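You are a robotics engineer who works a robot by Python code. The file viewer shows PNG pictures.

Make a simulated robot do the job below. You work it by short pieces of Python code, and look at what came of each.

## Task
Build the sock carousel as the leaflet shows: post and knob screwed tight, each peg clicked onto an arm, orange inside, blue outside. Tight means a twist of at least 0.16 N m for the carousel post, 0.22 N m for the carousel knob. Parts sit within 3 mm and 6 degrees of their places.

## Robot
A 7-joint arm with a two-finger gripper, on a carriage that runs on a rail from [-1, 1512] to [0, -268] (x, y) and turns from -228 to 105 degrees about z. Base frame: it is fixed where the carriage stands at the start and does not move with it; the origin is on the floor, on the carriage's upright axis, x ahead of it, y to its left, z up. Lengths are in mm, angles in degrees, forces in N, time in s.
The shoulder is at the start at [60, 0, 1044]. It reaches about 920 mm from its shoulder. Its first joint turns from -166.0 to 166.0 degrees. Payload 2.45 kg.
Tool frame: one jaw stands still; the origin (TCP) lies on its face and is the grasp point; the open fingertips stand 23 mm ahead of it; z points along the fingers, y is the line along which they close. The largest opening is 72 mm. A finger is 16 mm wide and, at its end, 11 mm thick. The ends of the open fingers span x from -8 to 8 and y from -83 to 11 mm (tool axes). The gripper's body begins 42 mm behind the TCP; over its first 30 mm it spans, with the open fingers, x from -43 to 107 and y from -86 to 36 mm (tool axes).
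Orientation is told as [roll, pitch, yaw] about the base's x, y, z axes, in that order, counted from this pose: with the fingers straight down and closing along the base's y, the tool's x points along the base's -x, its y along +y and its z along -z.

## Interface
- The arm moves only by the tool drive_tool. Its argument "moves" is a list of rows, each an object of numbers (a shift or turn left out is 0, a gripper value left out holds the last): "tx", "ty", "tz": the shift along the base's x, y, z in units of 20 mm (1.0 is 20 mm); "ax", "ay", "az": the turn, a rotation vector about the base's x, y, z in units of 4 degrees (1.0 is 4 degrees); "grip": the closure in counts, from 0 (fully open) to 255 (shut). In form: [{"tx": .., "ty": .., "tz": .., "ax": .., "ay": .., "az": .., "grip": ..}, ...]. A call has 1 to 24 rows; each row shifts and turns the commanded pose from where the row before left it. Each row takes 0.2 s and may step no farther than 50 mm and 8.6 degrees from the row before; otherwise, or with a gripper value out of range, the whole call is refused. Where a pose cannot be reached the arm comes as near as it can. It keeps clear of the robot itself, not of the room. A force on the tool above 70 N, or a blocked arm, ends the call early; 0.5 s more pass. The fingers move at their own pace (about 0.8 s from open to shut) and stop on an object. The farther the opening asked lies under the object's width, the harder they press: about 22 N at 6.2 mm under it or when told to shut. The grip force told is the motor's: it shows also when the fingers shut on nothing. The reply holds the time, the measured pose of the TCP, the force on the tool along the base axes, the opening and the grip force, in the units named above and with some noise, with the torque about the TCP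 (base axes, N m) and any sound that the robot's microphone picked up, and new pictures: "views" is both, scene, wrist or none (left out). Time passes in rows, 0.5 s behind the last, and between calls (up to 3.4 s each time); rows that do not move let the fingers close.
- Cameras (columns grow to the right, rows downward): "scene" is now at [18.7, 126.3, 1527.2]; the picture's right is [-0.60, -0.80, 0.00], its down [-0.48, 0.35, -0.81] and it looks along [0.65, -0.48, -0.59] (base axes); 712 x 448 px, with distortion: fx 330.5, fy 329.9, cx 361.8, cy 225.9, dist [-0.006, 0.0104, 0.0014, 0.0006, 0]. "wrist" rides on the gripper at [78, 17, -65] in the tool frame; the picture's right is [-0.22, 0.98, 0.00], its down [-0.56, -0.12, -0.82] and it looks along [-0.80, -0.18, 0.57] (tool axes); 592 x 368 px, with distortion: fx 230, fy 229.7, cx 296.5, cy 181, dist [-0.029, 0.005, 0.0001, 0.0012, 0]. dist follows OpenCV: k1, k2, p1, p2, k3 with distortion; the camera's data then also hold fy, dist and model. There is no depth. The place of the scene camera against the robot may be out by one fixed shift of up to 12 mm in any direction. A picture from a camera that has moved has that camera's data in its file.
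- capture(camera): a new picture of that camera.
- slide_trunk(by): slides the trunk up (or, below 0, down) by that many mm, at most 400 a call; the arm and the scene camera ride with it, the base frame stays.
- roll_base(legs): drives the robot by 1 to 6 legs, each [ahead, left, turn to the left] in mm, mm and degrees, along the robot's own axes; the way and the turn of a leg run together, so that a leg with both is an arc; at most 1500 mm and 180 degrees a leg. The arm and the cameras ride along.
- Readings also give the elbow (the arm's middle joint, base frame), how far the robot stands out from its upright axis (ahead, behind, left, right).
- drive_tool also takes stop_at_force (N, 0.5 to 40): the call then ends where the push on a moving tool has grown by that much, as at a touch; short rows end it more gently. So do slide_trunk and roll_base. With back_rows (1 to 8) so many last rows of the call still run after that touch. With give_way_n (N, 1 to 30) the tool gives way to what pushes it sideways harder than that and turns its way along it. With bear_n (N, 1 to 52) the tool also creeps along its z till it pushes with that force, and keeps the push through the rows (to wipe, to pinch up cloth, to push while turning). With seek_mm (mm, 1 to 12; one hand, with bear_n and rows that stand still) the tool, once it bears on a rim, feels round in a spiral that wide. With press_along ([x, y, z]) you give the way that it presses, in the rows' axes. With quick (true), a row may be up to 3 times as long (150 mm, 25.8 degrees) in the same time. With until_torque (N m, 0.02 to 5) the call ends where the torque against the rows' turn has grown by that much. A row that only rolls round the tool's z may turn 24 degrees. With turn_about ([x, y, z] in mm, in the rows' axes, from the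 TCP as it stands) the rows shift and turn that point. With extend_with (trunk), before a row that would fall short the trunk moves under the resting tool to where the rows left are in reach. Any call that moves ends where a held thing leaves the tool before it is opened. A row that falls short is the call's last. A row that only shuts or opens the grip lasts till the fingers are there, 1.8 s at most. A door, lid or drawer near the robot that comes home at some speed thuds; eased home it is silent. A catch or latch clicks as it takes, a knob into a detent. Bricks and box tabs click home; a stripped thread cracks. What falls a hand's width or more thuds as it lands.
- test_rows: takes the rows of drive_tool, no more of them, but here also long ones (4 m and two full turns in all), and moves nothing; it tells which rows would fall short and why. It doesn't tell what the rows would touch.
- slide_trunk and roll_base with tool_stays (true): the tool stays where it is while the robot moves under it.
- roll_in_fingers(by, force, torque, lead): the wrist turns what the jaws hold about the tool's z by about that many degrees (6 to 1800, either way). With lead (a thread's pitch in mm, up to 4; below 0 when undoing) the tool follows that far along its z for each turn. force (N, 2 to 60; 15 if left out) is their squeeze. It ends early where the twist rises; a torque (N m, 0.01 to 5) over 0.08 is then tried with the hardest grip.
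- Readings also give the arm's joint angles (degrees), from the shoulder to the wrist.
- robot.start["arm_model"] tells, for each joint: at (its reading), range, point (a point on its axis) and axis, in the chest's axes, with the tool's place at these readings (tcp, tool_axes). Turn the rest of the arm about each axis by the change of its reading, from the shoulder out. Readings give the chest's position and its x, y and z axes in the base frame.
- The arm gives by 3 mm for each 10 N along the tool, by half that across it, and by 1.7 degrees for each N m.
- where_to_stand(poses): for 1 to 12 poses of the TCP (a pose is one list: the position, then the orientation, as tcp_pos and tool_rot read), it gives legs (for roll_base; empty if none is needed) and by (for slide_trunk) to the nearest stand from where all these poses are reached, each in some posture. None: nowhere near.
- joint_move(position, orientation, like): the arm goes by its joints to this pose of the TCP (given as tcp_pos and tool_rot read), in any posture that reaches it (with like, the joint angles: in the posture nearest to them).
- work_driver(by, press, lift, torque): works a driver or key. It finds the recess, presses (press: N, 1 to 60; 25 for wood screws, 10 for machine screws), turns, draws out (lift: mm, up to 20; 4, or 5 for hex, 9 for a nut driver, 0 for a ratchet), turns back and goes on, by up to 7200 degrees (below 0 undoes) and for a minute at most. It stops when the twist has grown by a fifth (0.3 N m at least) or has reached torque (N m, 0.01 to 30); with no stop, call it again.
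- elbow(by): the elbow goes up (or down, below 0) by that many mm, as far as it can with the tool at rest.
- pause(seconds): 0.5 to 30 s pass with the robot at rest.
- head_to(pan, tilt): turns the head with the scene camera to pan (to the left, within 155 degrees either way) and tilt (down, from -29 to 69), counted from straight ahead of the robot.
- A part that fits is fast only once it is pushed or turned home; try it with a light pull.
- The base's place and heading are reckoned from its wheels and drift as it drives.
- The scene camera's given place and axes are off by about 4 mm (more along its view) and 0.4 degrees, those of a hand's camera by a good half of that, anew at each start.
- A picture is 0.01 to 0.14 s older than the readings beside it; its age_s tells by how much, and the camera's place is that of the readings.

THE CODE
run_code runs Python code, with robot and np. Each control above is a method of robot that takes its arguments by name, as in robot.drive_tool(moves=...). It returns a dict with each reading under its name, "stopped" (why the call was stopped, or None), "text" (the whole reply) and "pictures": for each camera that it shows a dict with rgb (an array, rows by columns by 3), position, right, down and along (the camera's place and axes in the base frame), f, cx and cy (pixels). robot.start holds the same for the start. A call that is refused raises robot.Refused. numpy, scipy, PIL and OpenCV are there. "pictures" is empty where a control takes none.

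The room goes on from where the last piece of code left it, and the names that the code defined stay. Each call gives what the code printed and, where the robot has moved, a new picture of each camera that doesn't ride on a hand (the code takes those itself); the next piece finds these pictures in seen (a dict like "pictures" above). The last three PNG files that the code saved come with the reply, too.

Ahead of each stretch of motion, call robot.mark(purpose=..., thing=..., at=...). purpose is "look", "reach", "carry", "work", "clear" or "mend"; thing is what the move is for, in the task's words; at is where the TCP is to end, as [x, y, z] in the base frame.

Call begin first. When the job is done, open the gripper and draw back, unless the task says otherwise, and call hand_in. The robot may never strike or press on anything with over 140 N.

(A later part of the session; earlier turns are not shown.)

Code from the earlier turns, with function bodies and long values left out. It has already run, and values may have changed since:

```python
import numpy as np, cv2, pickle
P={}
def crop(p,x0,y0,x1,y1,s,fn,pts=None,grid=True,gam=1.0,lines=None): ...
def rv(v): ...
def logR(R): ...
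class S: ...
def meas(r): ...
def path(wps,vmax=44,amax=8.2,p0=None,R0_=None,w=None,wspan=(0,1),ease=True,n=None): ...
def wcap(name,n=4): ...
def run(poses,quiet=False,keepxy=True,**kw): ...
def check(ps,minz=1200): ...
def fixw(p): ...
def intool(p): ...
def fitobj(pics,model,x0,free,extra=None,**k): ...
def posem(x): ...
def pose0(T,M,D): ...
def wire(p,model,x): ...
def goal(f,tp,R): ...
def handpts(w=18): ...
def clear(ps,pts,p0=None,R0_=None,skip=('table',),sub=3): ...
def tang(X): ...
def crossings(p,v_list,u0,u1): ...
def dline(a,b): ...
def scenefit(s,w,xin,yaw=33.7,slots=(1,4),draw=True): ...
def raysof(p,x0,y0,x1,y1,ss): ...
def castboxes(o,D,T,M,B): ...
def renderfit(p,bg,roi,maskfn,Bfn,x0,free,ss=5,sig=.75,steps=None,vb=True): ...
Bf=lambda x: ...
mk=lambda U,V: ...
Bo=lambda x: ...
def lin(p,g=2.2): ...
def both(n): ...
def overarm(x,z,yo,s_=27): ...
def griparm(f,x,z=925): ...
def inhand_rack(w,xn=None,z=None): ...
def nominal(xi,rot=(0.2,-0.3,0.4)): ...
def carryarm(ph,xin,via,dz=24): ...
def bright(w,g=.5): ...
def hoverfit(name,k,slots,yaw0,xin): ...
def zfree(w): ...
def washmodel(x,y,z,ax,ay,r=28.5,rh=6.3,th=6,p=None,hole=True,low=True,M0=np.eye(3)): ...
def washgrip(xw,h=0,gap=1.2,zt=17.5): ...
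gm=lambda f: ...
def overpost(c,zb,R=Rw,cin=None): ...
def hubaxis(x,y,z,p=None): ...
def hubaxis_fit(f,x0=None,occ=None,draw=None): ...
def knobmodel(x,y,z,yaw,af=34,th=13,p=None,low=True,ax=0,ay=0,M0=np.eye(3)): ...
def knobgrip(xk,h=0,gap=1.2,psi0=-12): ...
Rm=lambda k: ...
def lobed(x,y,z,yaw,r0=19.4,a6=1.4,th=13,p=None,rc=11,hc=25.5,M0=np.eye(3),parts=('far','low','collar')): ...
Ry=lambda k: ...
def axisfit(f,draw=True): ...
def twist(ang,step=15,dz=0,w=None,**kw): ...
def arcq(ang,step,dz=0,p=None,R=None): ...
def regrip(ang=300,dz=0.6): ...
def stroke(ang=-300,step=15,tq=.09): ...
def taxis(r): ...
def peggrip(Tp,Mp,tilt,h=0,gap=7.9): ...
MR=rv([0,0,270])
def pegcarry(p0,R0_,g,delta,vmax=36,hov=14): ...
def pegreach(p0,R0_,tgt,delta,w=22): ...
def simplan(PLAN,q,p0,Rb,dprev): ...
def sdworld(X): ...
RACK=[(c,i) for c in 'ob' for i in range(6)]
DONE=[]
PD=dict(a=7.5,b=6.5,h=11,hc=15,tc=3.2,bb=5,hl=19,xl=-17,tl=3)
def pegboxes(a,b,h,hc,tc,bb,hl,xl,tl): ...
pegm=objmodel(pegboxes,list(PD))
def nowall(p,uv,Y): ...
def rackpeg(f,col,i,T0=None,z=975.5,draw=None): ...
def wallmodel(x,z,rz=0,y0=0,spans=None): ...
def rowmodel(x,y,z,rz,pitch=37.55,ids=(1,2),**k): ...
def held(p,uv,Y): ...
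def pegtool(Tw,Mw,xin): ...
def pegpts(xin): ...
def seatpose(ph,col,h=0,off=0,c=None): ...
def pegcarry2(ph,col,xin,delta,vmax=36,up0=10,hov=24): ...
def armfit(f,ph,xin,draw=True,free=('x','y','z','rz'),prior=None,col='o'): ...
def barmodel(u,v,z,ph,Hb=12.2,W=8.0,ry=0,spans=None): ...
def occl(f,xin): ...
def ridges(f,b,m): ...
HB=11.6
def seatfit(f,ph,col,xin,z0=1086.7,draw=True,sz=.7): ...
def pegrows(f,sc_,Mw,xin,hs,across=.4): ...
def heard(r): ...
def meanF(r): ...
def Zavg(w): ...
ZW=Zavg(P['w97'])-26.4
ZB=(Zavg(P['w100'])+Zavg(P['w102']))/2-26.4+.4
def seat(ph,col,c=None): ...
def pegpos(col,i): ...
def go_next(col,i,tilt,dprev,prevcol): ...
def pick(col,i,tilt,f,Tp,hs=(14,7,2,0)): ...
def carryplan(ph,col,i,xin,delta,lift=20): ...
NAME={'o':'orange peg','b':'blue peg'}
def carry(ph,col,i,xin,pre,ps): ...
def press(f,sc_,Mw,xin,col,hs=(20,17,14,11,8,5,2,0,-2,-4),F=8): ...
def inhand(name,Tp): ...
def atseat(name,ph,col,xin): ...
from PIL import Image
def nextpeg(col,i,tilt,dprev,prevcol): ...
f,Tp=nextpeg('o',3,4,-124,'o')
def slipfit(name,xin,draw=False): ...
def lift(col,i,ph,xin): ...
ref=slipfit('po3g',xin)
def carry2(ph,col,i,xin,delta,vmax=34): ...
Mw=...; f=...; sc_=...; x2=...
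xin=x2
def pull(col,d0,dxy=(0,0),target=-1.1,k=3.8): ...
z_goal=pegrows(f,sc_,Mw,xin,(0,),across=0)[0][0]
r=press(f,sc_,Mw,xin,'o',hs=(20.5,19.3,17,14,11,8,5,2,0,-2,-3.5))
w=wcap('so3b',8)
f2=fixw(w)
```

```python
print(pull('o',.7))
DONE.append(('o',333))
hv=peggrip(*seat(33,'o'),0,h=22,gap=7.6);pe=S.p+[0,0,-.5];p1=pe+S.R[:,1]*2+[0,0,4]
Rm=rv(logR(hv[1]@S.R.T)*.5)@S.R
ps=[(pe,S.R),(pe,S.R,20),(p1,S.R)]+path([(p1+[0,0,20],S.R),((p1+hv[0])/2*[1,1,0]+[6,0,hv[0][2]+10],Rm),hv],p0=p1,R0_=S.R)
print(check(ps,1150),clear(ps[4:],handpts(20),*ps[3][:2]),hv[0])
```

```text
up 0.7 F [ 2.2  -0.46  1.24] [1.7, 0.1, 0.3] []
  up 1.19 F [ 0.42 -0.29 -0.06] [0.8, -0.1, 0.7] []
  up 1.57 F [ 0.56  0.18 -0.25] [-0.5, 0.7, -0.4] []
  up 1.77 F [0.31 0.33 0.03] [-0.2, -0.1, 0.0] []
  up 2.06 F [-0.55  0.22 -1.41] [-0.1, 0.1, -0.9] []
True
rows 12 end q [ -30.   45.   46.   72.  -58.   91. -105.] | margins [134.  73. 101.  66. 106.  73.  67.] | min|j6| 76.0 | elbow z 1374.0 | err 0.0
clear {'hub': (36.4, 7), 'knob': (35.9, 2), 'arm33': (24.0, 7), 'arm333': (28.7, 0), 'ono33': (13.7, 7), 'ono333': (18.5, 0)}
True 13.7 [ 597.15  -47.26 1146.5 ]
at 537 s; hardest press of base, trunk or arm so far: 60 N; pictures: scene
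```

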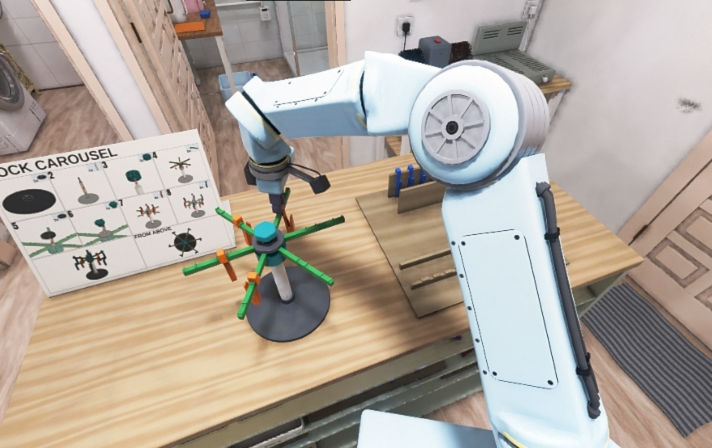

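```python
c=P['so2b']['cmd'];hv=(c[0]+c[1][:,1]*2+[0,0,19],c[1]);print(hv[0])
Rm=rv(logR(hv[1]@S.R.T)*.5)@S.R
ps=[(pe,S.R),(pe,S.R,20),(p1,S.R)]+path([(p1+[0,0,20],S.R),((p1+hv[0])/2*[1,1,0]+[6,0,hv[0][2]+10],Rm),hv],p0=p1,R0_=S.R)
assert check(ps,1150) and clear(ps[4:],handpts(20),*ps[3][:2])>5
robot.mark(purpose='clear',thing='orange peg',at=[float(v) for v in ps[4][0]])
r=run(ps[:2],quiet=True);print('released',r['grip_width'],r['force'],heard(r))
robot.mark(purpose='mend',thing='orange peg',at=[float(v) for v in hv[0]-[0,0,22]])
r=run(ps[2:],quiet=True);print(r['stopped'],heard(r))
w=wcap('m33',8);f=fixw(w);f['gw']=w['gw']
T,M=seat(33,'o');Mw=M@rv([0,0,90]);zb=ZB+f['t'][2]-Zavg(w)
x_=pose0(np.r_[T[:2]+[3,0],zb],Mw,PD);x_,e=fitobj([f],pegm,x_,['x','y'],rng=(5,3,2),extra=nowall,verbose=False,minstr=2,chan=[1,-1,0]);x_,e=fitobj([f],pegm,x_,['x','y'],rng=(1.5,1.2,1),extra=nowall,minstr=2)
crop(f,170,10,380,200,6,'a.png',gam=.7,lines=wire(f,pegm,x_))
```

```text
[ 598.94  -45.91 1147.69]
rows 12 end q [ -30.   45.   46.   71.  -59.   91. -105.] | margins [134.  73. 101.  66. 105.  73.  67.] | min|j6| 76.0 | elbow z 1374.0 | err 0.0
clear {'hub': (39.1, 7), 'knob': (36.7, 2), 'arm33': (25.1, 7), 'arm333': (28.9, 0), 'ono33': (14.8, 7), 'ono333': (18.7, 0)}
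released 20.0 [-1.2, -0.3, 0.2] []
None []
{'x': 605.01, 'y': -42.3} med 0.21 n 67
at 540 s; hardest press of base, trunk or arm so far: 60 N; pictures: scene, a.png
```

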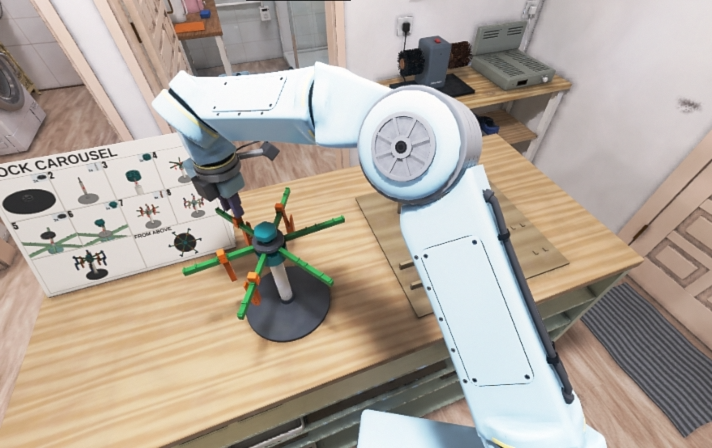

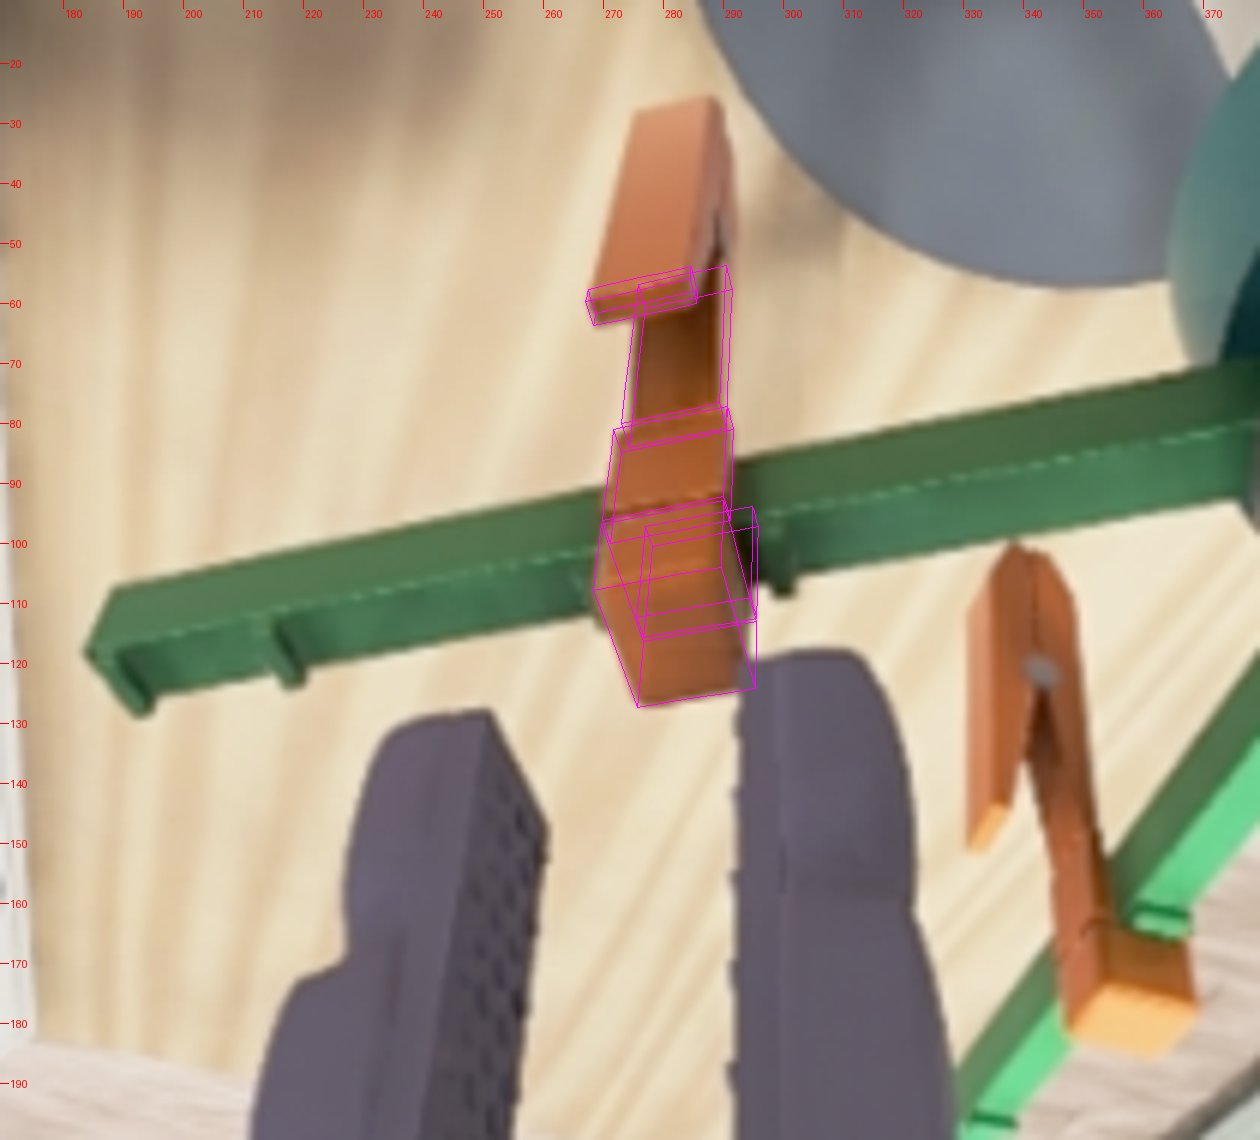

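```python
Tp=posem(x_)[0];xh=pose0(f['R'].T@(Tp-f['t']),f['R'].T@Mw,PD)
sc_,Mw2=seatfit(f,34,'o',xh,z0=zb-HB-.6,draw=False);print(sc_,Tp)
ps=[goal(f,*peggrip(Tp,Mw2@rv([0,0,-90]),0,h=h,gap=6.7)) for h in (12,6,2,0)]
r=run(ps,quiet=True,stop_at_force=4);print(r['stopped'],r['force'],heard(r))
if not r['stopped']:
    r=run([(S.p,S.R,0)],quiet=True);print('closed',r['grip_width'],r['force'],heard(r))
    pg=S.p.copy()
    r=run([(pg+[0,0,h],S.R) for h in (3,6,9,12)],quiet=True,stop_at_force=2.5);print(r['stopped'],r['force'],heard(r),S.p-pg)
    w=wcap('m33l',8);f2=fixw(w);crop(f2,190,50,380,200,6,'a.png',gam=.7)
```

```text
{'u': 1.08, 'v': -0.63, 'z': 1086.29, 'ph': 34.27, 'Hb': 11.6} Hb fit 11.68 ridges [ 0.01 -0.04  0.03]
  peg in seat frame (across, inward, up) [-0.06 -0.6   0.59] [-0.  -0.  -0.3]
[ 604.48  -42.59 1097.89] [ 605.01  -42.3  1098.48]
None [-0.2, -0.4, 0.3] []
closed 11.0 [1.3, 1.5, 0.2] ['snap']
stopped in row 2: the force on the tool changed by as much as was asked; the commanded pose now lies on the row's line, as far along as the tool got [0.1, 0.4, 0.7] ['pop'] [0.   0.   0.09]
at 543 s; hardest press of base, trunk or arm so far: 60 N; pictures: scene, a.png
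```

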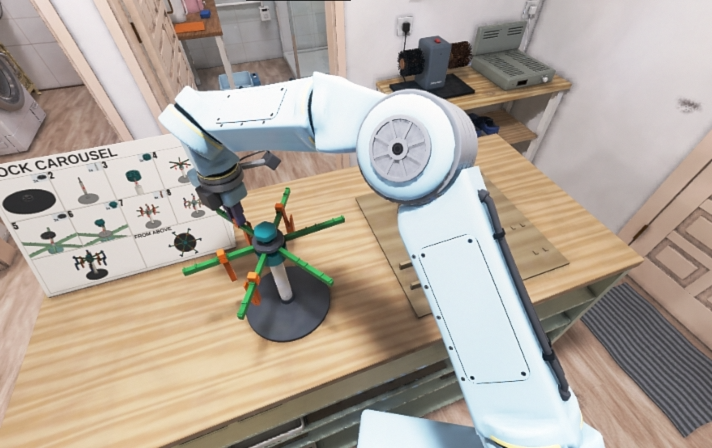

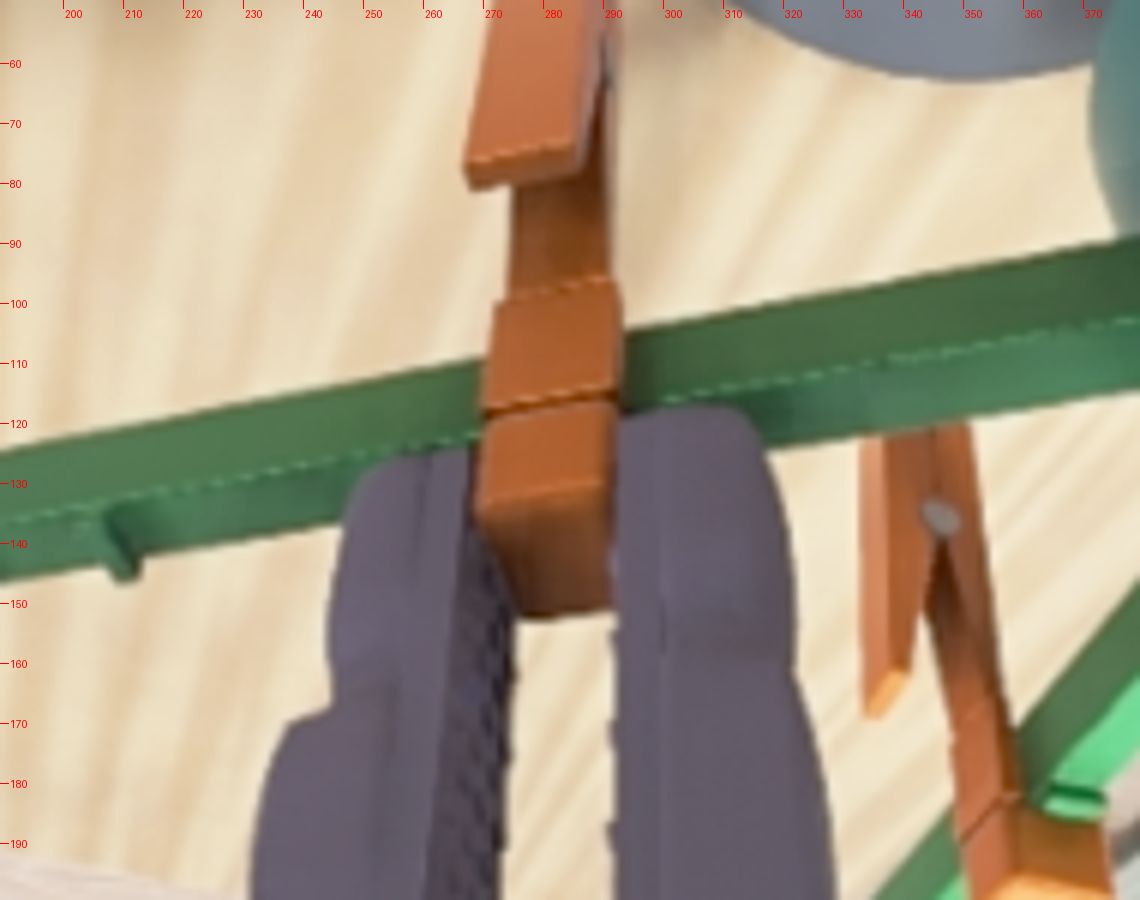

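```python
pg=S.p.copy()
r=run([(pg+[0,0,h],S.R) for h in (4,9,12)],quiet=True);print(r['stopped'],r['force'],heard(r),S.p-pg)
r=run([(pg+[0,0,h],S.R) for h in (9,6,3,1,-1,-2.5,-3.5)],quiet=True,stop_at_force=7);print(r['stopped'],r['force'],heard(r),S.p-pg)
w=wcap('m33p',8);f2=fixw(w);crop(f2,190,50,380,200,6,'a.png',gam=.7)
```

```text
None [1.5, -0.9, -0.1] [] [ 0.  0. 12.]
None [1.6, 0.5, 4.5] ['snap'] [ 0.   0.  -3.5]
at 545 s; hardest press of base, trunk or arm so far: 60 N; pictures: scene, a.png
```

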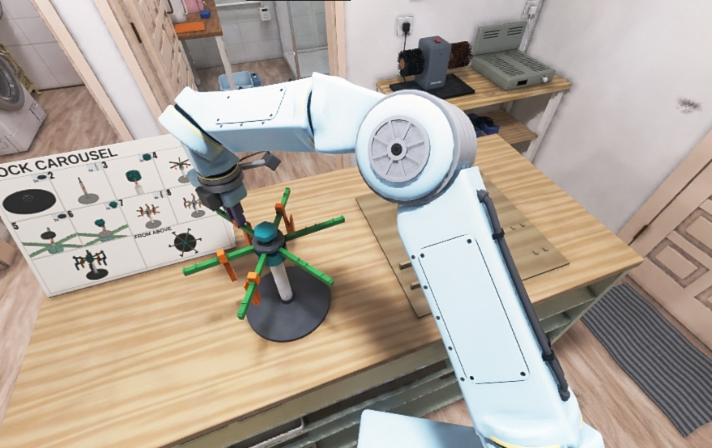

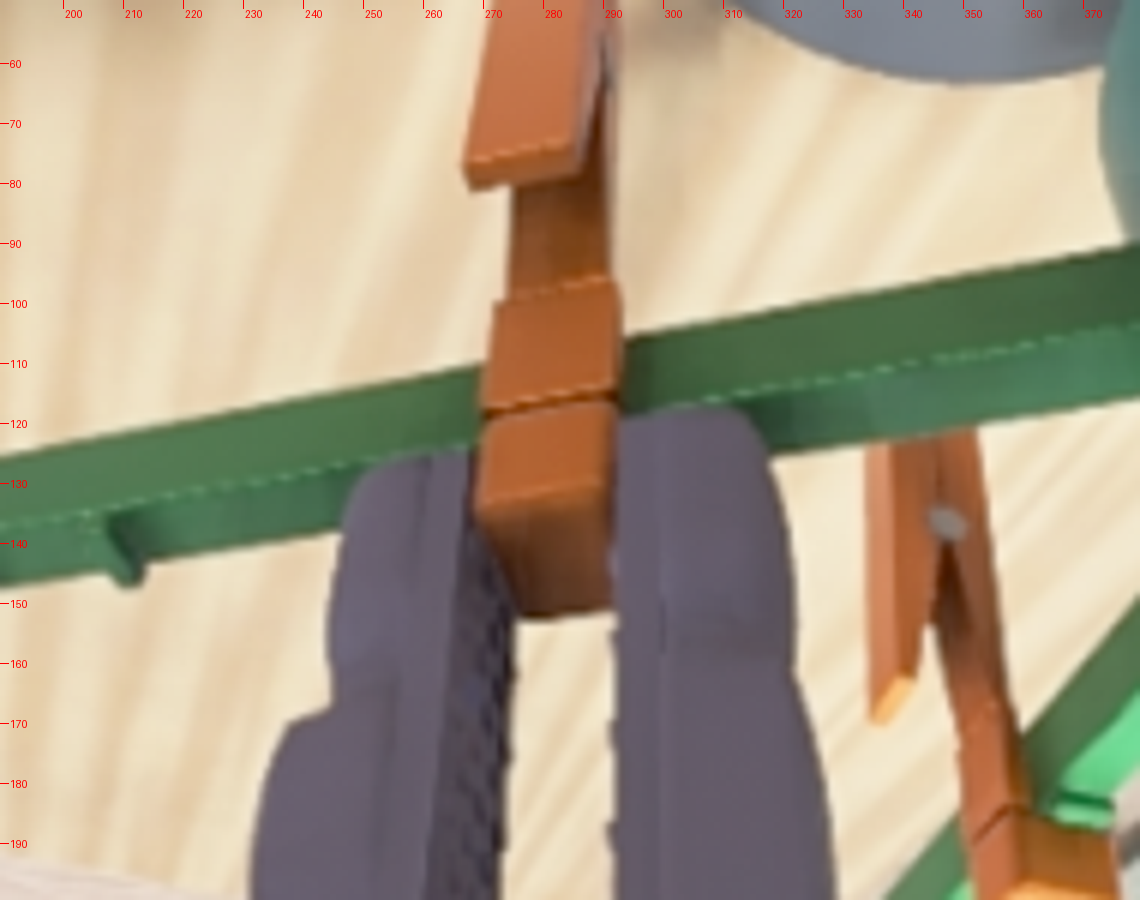

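```python
def go_next(col,i,tilt,dprev,prevcol):
    hv=peggrip(pegpos(col,i)+[1,0,0],MR,tilt,h=22,gap=7.6);pe=S.p+[0,0,-.7];p1=pe+S.R[:,1]*2+[0,0,4]
    ps0=[(pe,S.R),(pe,S.R,20),(p1,S.R)];ps=ps0+pegreach(p1,S.R,hv,dprev,w=20)
    ok=check(ps,1150);c1=clear(ps[4:],handpts(20),*ps[3][:2])
    if not(ok and c1>3): return None
    robot.mark(purpose='clear',thing=NAME[prevcol],at=[float(v) for v in ps[4][0]])
    r=run(ps[:2],quiet=True);print('released',r['grip_width'],r['force'],heard(r))
    if heard(r): return None
    robot.mark(purpose='reach',thing=NAME[col],at=[float(v) for v in hv[0]-[0,0,22]])
    r=run(ps[2:],quiet=True);print(r['stopped'],heard(r),r['joint angles']);return r
ok=pull('o',2.7);print(ok)
if ok: f,Tp=nextpeg('o',4,9,-124,'o')
```

```text
up 2.7 F [1.21 1.99 1.07] [1.7, 2.1, 0.6] []
  up 3.21 F [ 1.38  2.56 -1.26] [1.5, 2.0, -1.8] []
True
rows 21 end q [  6.  61.  21.  50. -37.  75. -40.] | margins [134.  57. 103.  48. 107.  70.  65.] | min|j6| 75.0 | elbow z 1269.0 | err 0.0
clear {'hub': (43.7, 0), 'knob': (39.6, 0), 'wallo': (25.3, 16), 'pego4': (13.1, 16), 'pego5': (13.8, 16), 'arm33': (35.8, 0), 'ono33': (25.6, 0)}
released 20.3 [0.2, -0.7, 0.0] []
None [] [5.4, 61.1, 19.5, 49.1, -35.4, 74.7, -41.2]
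{'x': 699.08, 'y': -612.65} med 0.2 n 72
[ 699.08 -612.65  974.57] to go [ -1.6    1.55 -22.03]
at 551 s; hardest press of base, trunk or arm so far: 60 N; pictures: scene, a.png
```

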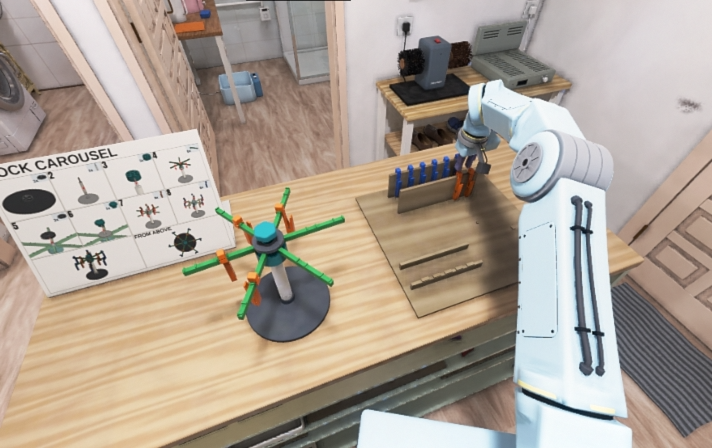

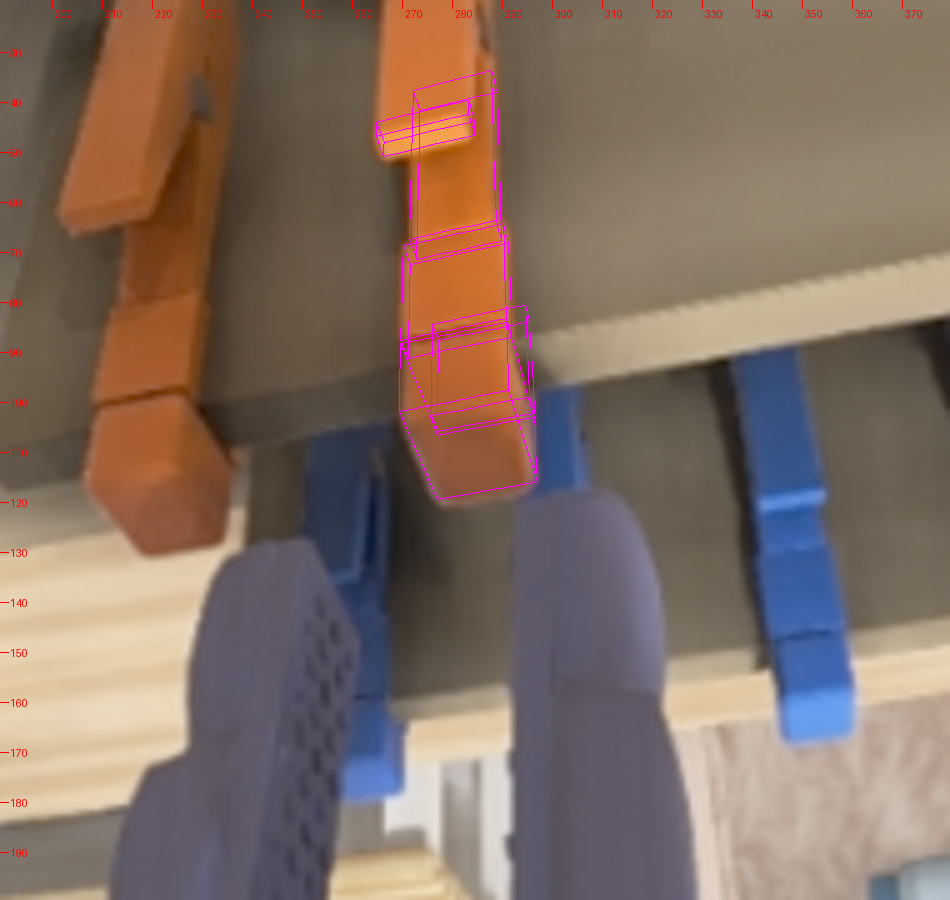

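```python
def inhand(name,Tp):
    w=wcap(name,8);f=fixw(w);fi=intool(w);fi['gw']=w['gw'];f['gw']=w['gw']
    xw=pose0(np.r_[Tp[:2],ZW+f['t'][2]-Zavg(w)],np.eye(3),PD);xw,e=fitobj([f],pegm,xw,['x','y'],extra=held,minstr=2,rng=(4,2,1.2,1))
    Tw=posem(xw)[0];Mt=f['R'].T;xin=pose0(Mt@(Tw-f['t']),Mt,PD);print('in hand',posem(xin)[0]);return xin
def grab(col,i,tilt,ph,f,Tp):
    r=pick(col,i,tilt,f,Tp)
    if r is None: return None,None
    n='p%s%d'%(col,i);xin=inhand(n+'g',Tp);ref=slipfit(n+'g',xin);print('ref',ref)
    r=lift(col,i,ph,xin);print('slip',slipfit(n+'l',xin,True)-ref);return xin,ref
xin,ref=grab('o',4,9,213,f,Tp)
g=peggrip(np.zeros(3),MR,9,gap=5.3);print('expected',g[1].T@-g[0])
```

```text
None [-0.4, -0.5, 0.3] []
closed 11.1 [-0.8, 0.1, 0.5] [-0.01, 0.03, -0.03] []
{'x': 701.12, 'y': -610.4} med 0.21 n 53
in hand [-1.67 -5.47 27.58]
ref [-0.83 -5.14 26.34]
lift None [0.2, 0.5, -0.1] 10.9 []
slip [ 0.56  0.23 -0.69]
expected [-0.29 -5.3  26.92]
at 555 s; hardest press of base, trunk or arm so far: 60 N; pictures: scene, a.png
```

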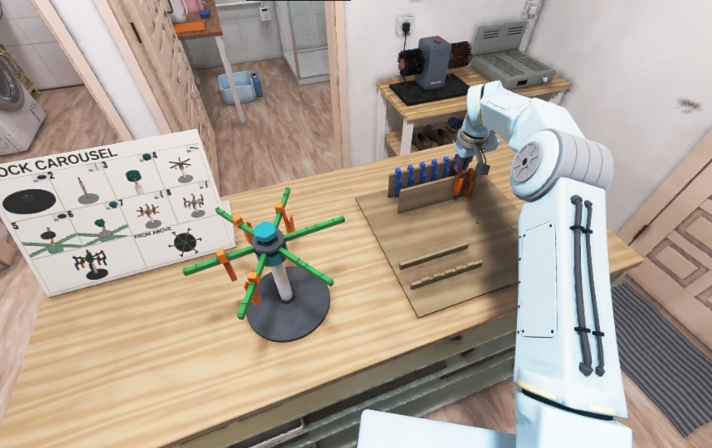

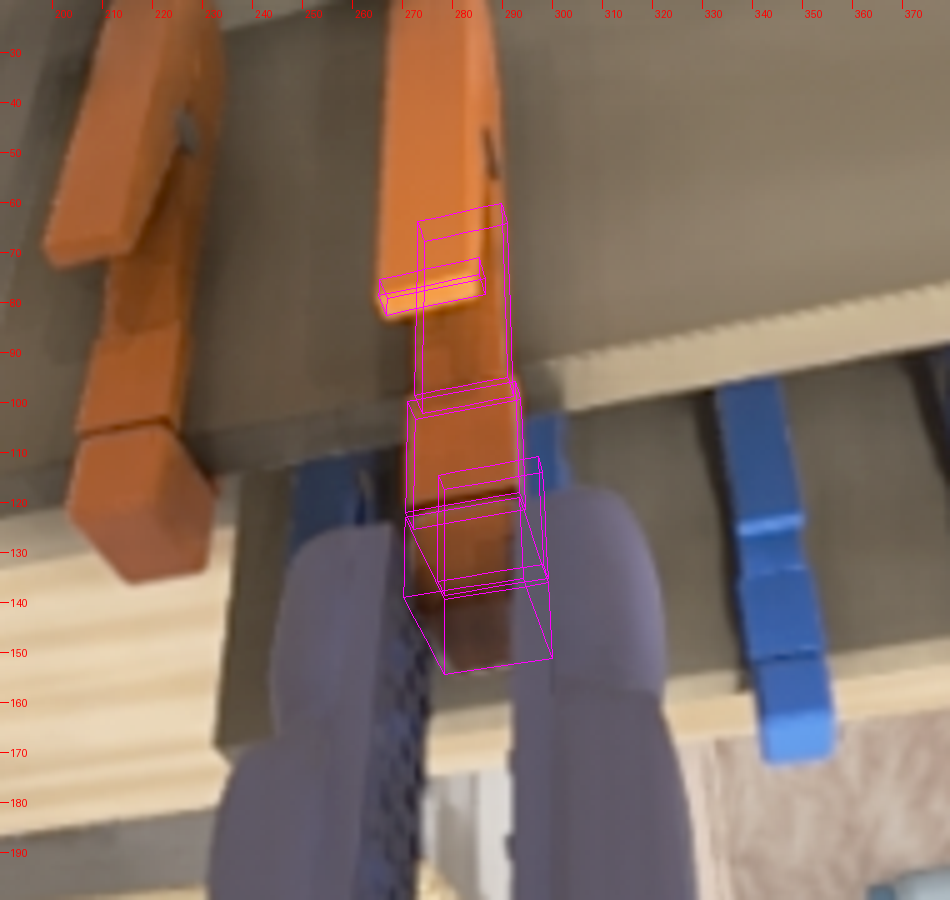

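```python
xin=pose0(np.array([-1.3,-5.35,27.1]),posem(xin)[1],PD)
r=carry2(213,'o',4,xin,-56)
if r:
    f,sc_,Mw,x2=atseat('so4',213,'o',xin);print('slip',slipfit('so4',xin)-ref)
```

```text
rows 23 end q [-39.  18.  20. 107. -36.  66.  77.] | margins [125.  59. 127.  40. 126.  80.  95.] | min|j6| 66.0 | elbow z 1281.0 | err 0.0
clear {'hub': (40.0, 22), 'knob': (41.7, 22), 'wallo': (29.1, 0), 'pego5': (22.5, 0), 'arm213': (26.2, 22)}
clear {'wallo': (4.0, 0), 'pego5': (31.3, 0), 'arm213': (2.3, 21), 'ono153': (43.6, 19)}
None 10.9 [0.6, 0.1, -0.1] [] [-37.0, 18.0, 22.0, 107.5, -36.5, 65.9, 76.9]
in hand [-1.3  -5.35 27.1 ] -> [-1.4  -5.31 27.11]
{'u': -1.05, 'v': -0.23, 'z': 1085.72, 'ph': 214.3, 'Hb': 11.6} Hb fit 11.74 ridges [-0.04 -0.04  0.08]
  peg in seat frame (across, inward, up) [-3.84 -1.59 24.17] [-0.2  0.1  0.1]
slip [ 0.31  0.15 -0.81]
at 560 s; hardest press of base, trunk or arm so far: 60 N; pictures: scene, a.png
```

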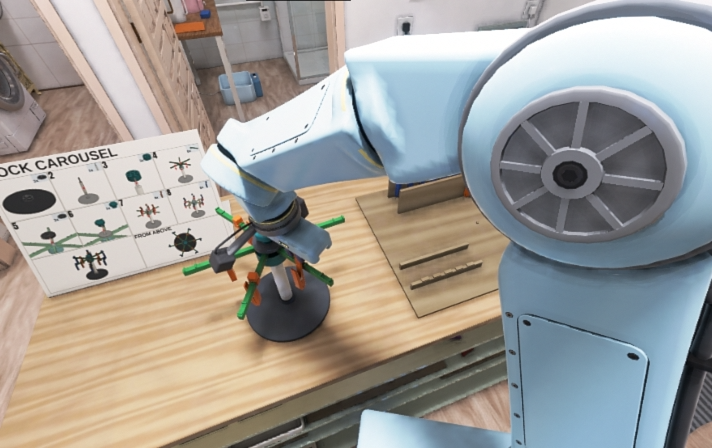

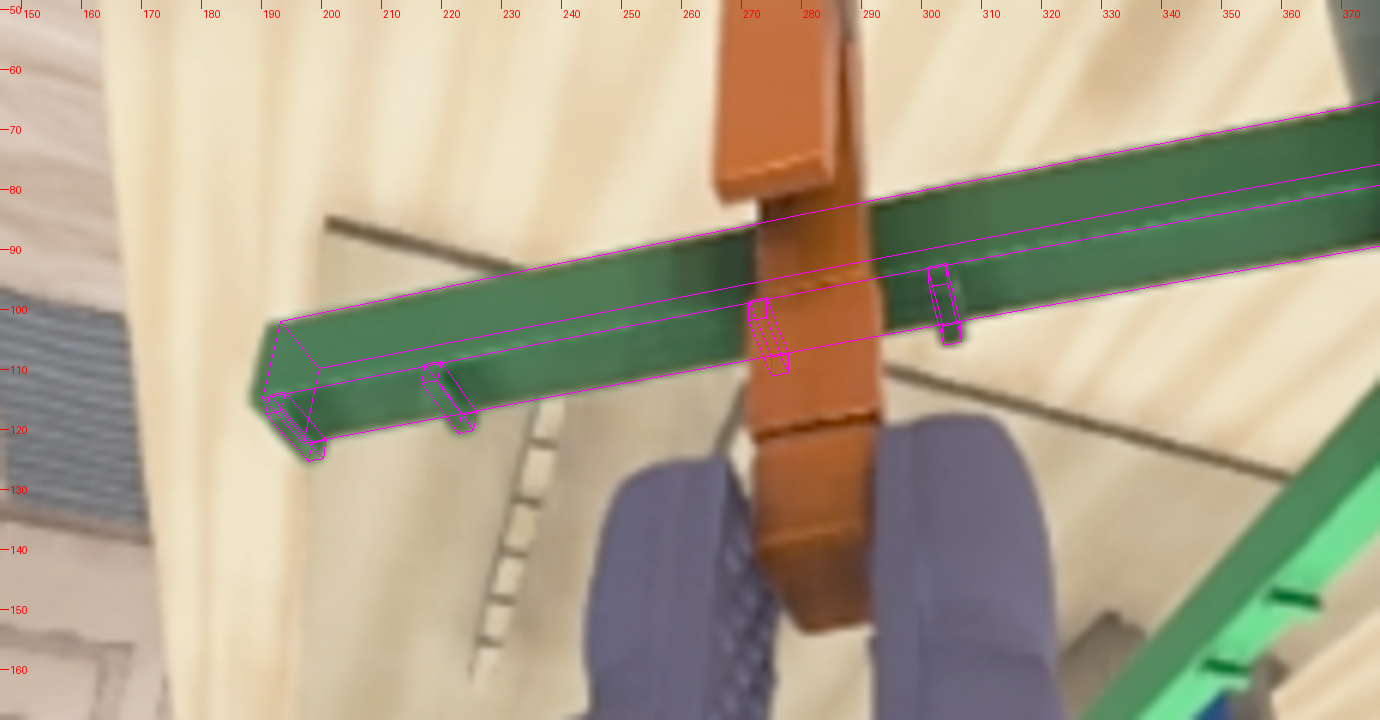

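```python
def pull(col,d0):
    robot.mark(purpose='work',thing=NAME[col],at=[float(v) for v in S.p+[0,0,d0]])
    tot=0
    for it in range(6):
        d=d0 if it==0 else min(1.0,max(.35,(F+1.2)/3.6));p=S.p+[0,0,d];tot+=d
        r=run([(p,S.R)]*3,quiet=True);F=(meanF(r)[2]+r['force'][2])/2;print('  up',round(tot,2),'F',meanF(r),r['force'],heard(r))
        if heard(r): return False
        if F<-.75: return True
    return False
def fit_on(name,f,sc_,Mw,xin,col,hs=(21,19.3,17,14,11,8,5,2,0,-2,-3.5),F=7):
    z_goal=pegrows(f,sc_,Mw,xin,(0,),across=0)[0][0]
    r=press(f,sc_,Mw,xin,col,hs=hs,F=F);print(S.p-z_goal,meas(r)[0]-z_goal)
    w=wcap(name,8);crop(fixw(w),190,50,380,200,5,'a.png',gam=.7)
    if heard(r)!=['snap']: return False
    return pull(col,max(r['force'][2],0)/2.3+.8)
xin=x2;ok=fit_on('so4b',f,sc_,Mw,xin,'o');print(ok)
```

```text
stopped in row 11: the force on the tool changed by as much as was asked; the commanded pose now lies on the row's line, as far along as the tool got [-0.1, -0.4, 1.3] [] h 
[0.   0.   1.56] [-0.5  -1.16  1.56]
False
at 562 s; hardest press of base, trunk or arm so far: 60 N; pictures: scene, a.png
```

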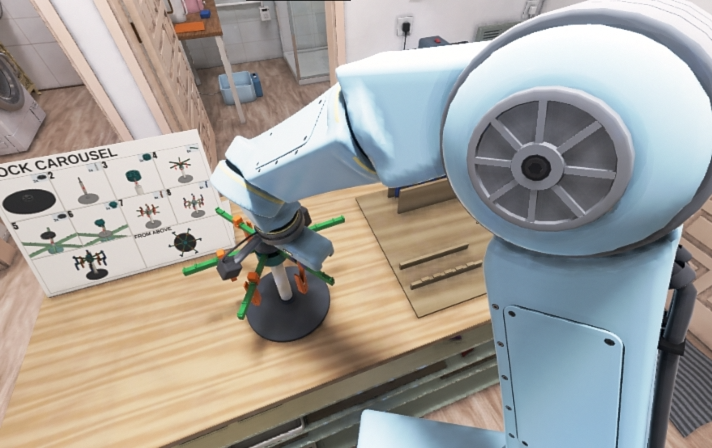

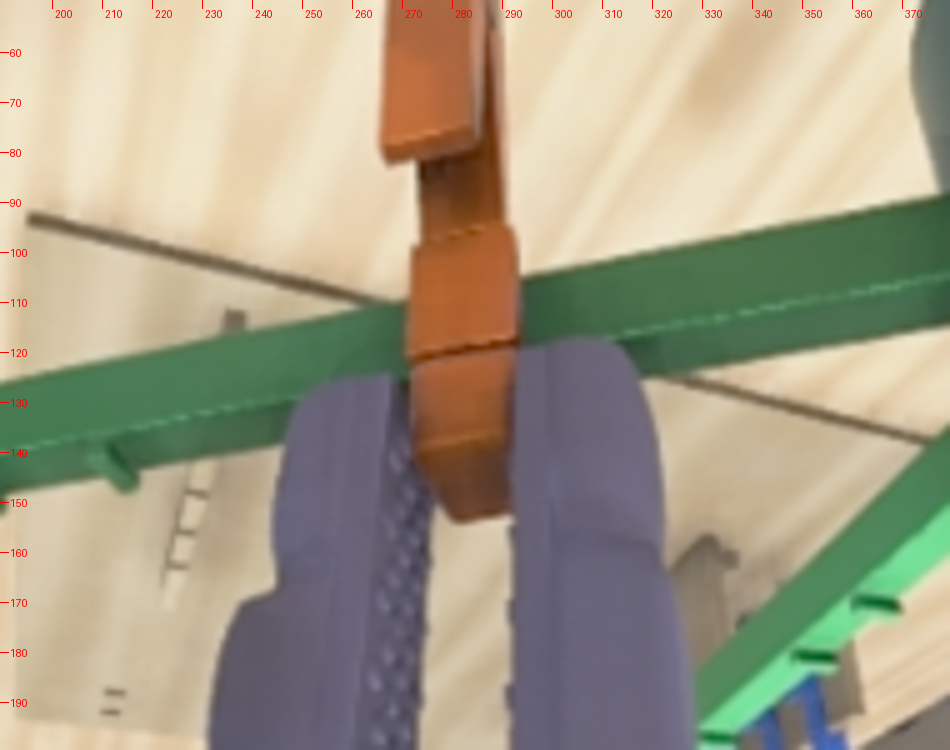

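```python
def rel(name,xin,ph,col,draw=False):
    w=P[name];f=fixw(w);f['gw']=w['gw'];fi=intool(w);fi['gw']=w['gw']
    Ti,Mi_=posem(xin);xw=pose0(f['t']+f['R']@Ti,f['R']@Mi_,PD);xw,e=fitobj([f],pegm,xw,['x','y'],extra=held,minstr=2,verbose=False)
    x2=pose0(f['R'].T@(posem(xw)[0]-f['t']),Mi_,PD);print(name,'in hand',posem(x2)[0])
    return (f,)+seatfit(f,ph+1,col,x2,z0=1086.7+f['t'][2]-Zavg(w),draw=draw)
o=rel('so4b',xin,213,'o',True)
fi=intool(P['so4b']);fi['gw']=10.9
x3,e=fitobj([fi],pegm,xin,['x','y','z','ry','rx'],extra=held,minstr=2,rng=(2,1.2,1))
ims=[Image.fromarray(P[k]['rgb'][0:170,200:330].astype(np.uint8)).resize((780,1020),Image.BICUBIC) for k in ('so4b','so3b')]
o_=Image.new('RGB',(1560,1020));[o_.paste(im,(780*i,0)) for i,im in enumerate(ims)];o_.save('b.png')
print(S.log[-1]['text'])
```

```text
so4b in hand [-1.35 -5.33 27.11]
{'u': -0.46, 'v': 1.77, 'z': 1085.56, 'ph': 215.06, 'Hb': 11.6} Hb fit 11.71 ridges [ 0.1 -0.1]
  peg in seat frame (across, inward, up) [-0.13 -0.62  1.37] [ 0.2 -0.1 -0.7]
{'x': -1.9, 'y': -5.49, 'z': 28.08, 'ry': 0.15, 'rx': 0.14} med 0.15 n 49
clock: 562.3
tcp_pos: [471.4, -126.7, 1126.3]
tool_rot: [0.3, -9.0, -55.2]
force: [-0.1, -0.4, 1.3]
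torque: [0.03, -0.02, -0.01]
grip_width: 10.9
grip_force: 22.0
joint angles: [-37.3, 19.8, 21.3, 109.4, -36.8, 61.5, 79.8]
elbow: [220.7, -256.8, 1473.4]
joints allow a turn about the tool's z of: [100.0, -270.0]
trunk travel left (down, up): [-587.0, 3.0]
robot x, y, heading: [1.2, -263.3, -29.0]
stands out: [387.0, 1064.0, 1800.0, 245.0]
chest position: [0.3, -266.2, 1104.2]
chest axes: [[0.8765, -0.4814, 0.0], [0.4814, 0.8765, 0.0], [0.0, 0.0, 1.0]]
head pan, tilt: [8.1, 48.0]
hardest press of base, trunk or arm so far: 60 N
stops so far: 1
stopped in row 11: the force on the tool changed by as much as was asked; the commanded pose now lies on the row's line, as far along as the tool got
at 562 s; hardest press of base, trunk or arm so far: 60 N; pictures: a.png, b.png
```

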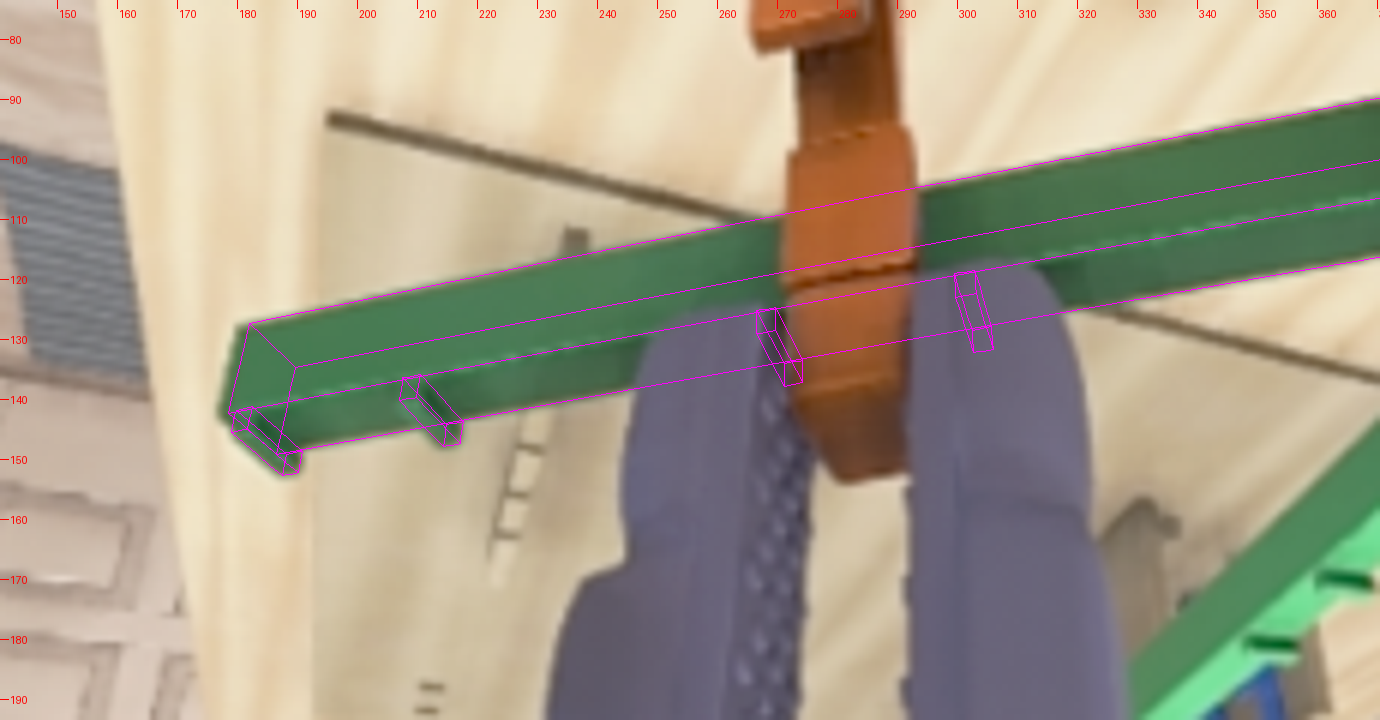

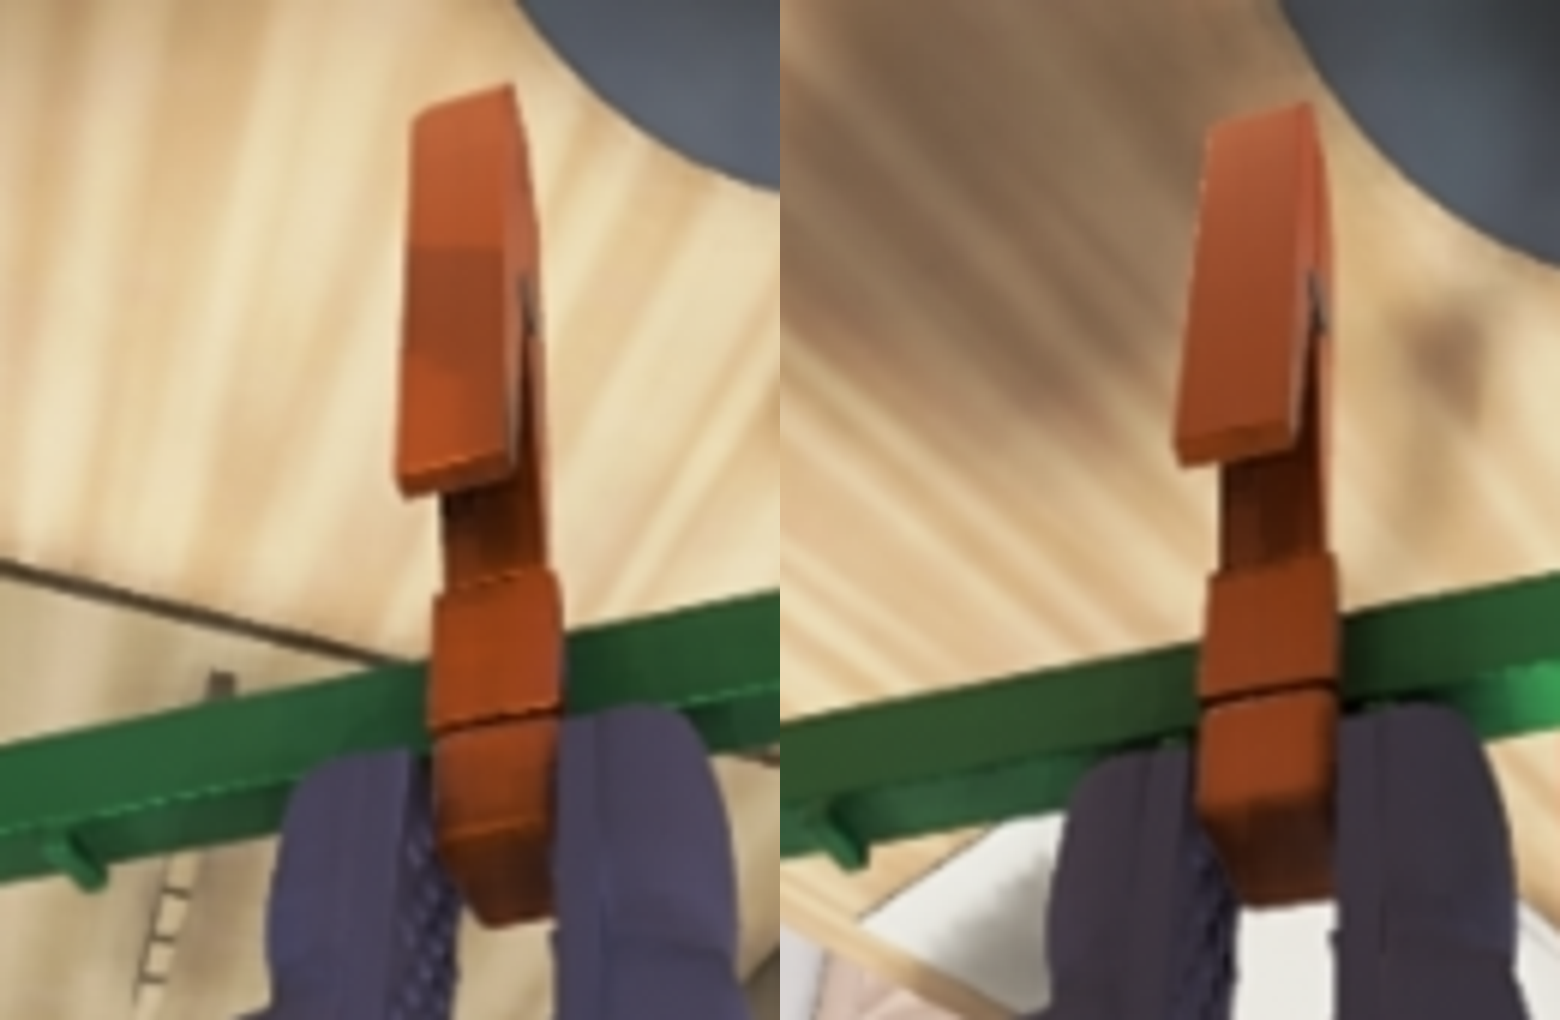

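```python
def xin_t(T,tilt):
    R=peggrip(np.zeros(3),MR,tilt)[1];return pose0(np.array(T,float),R.T,PD)
for n,T,tl,ph in (('so1b',(-.18,-5.42,26.05),0,153),('so2b',(-.46,-5.27,28.6),0,33),('so3b',(1.33,-5.43,26.67),4,333),('m33p',(0,-5.3,26.5),0,33),('so4b',(-1.35,-5.33,27.1),9,213)):
    try: rel(n,xin_t(T,tl),ph,'o')
    except Exception as e: print(n,e)
```

```text
so1b in hand [-0.03 -5.39 26.05]
{'u': -0.13, 'v': -0.66, 'z': 1086.66, 'ph': 152.03, 'Hb': 11.6} Hb fit 11.76 ridges [ 0.25 -0.25]
  peg in seat frame (across, inward, up) [ 0.41 -1.07  0.36] [-0.2  0.2  2. ]
so2b in hand [-0.42 -4.92 28.6 ]
{'u': 1.82, 'v': -0.71, 'z': 1086.39, 'ph': 34.12, 'Hb': 11.6} Hb fit 11.73 ridges [-0.06  0.06]
  peg in seat frame (across, inward, up) [-0.28  0.6   1.48] [-0.5  0.8  0.2]
so3b in hand [ 1.3  -5.34 26.67]
{'u': 0.25, 'v': -0.33, 'z': 1086.42, 'ph': 334.07, 'Hb': 11.6} Hb fit 11.7 ridges [ 0.16 -0.15]
  peg in seat frame (across, inward, up) [ 0.8  -1.03  0.8 ] [-0.2 -0.2  0. ]
m33p in hand [-0.13 -5.53 26.5 ]
{'u': 1.67, 'v': -1.0, 'z': 1086.75, 'ph': 34.23, 'Hb': 11.6} Hb fit 11.69 ridges [ 0.06 -0.06]
  peg in seat frame (across, inward, up) [ 0.98 -0.08  0.11] [-0.1  0.1 -0. ]
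so4b in hand [-1.37 -5.31 27.1 ]
{'u': -0.46, 'v': 1.77, 'z': 1085.56, 'ph': 215.06, 'Hb': 11.6} Hb fit 11.71 ridges [ 0.1 -0.1]
  peg in seat frame (across, inward, up) [-0.11 -0.61  1.38] [ 0.3  0.2 -0.4]
at 562 s; hardest press of base, trunk or arm so far: 60 N; pictures: none, as the robot has not moved
```

```python
robot.mark(purpose='work',thing='orange peg',at=[float(v) for v in S.p-[0,0,3]])
pg=S.p.copy()
r=run([(pg+[0,0,-h],S.R) for h in (1.5,3,4,5,6)],quiet=True,stop_at_force=10);print(r['stopped'],r['force'],heard(r),S.p-pg)
w=wcap('so4c',8);o=rel('so4c',xin,213,'o',True)
```

```text
stopped in row 5: the force on the tool changed by as much as was asked; the commanded pose now lies on the row's line, as far along as the tool got [-0.2, 0.5, 2.9] [] [ 0.   0.  -0.4]
so4c in hand [-1.37 -5.34 27.11]
{'u': -0.58, 'v': 2.12, 'z': 1085.18, 'ph': 214.99, 'Hb': 11.6} Hb fit 11.73 ridges [ 0.26 -0.26]
  peg in seat frame (across, inward, up) [-0.02 -0.37  1.38] [ 0.3 -0.2 -0.6]
at 564 s; hardest press of base, trunk or arm so far: 60 N; pictures: scene, a.png
```

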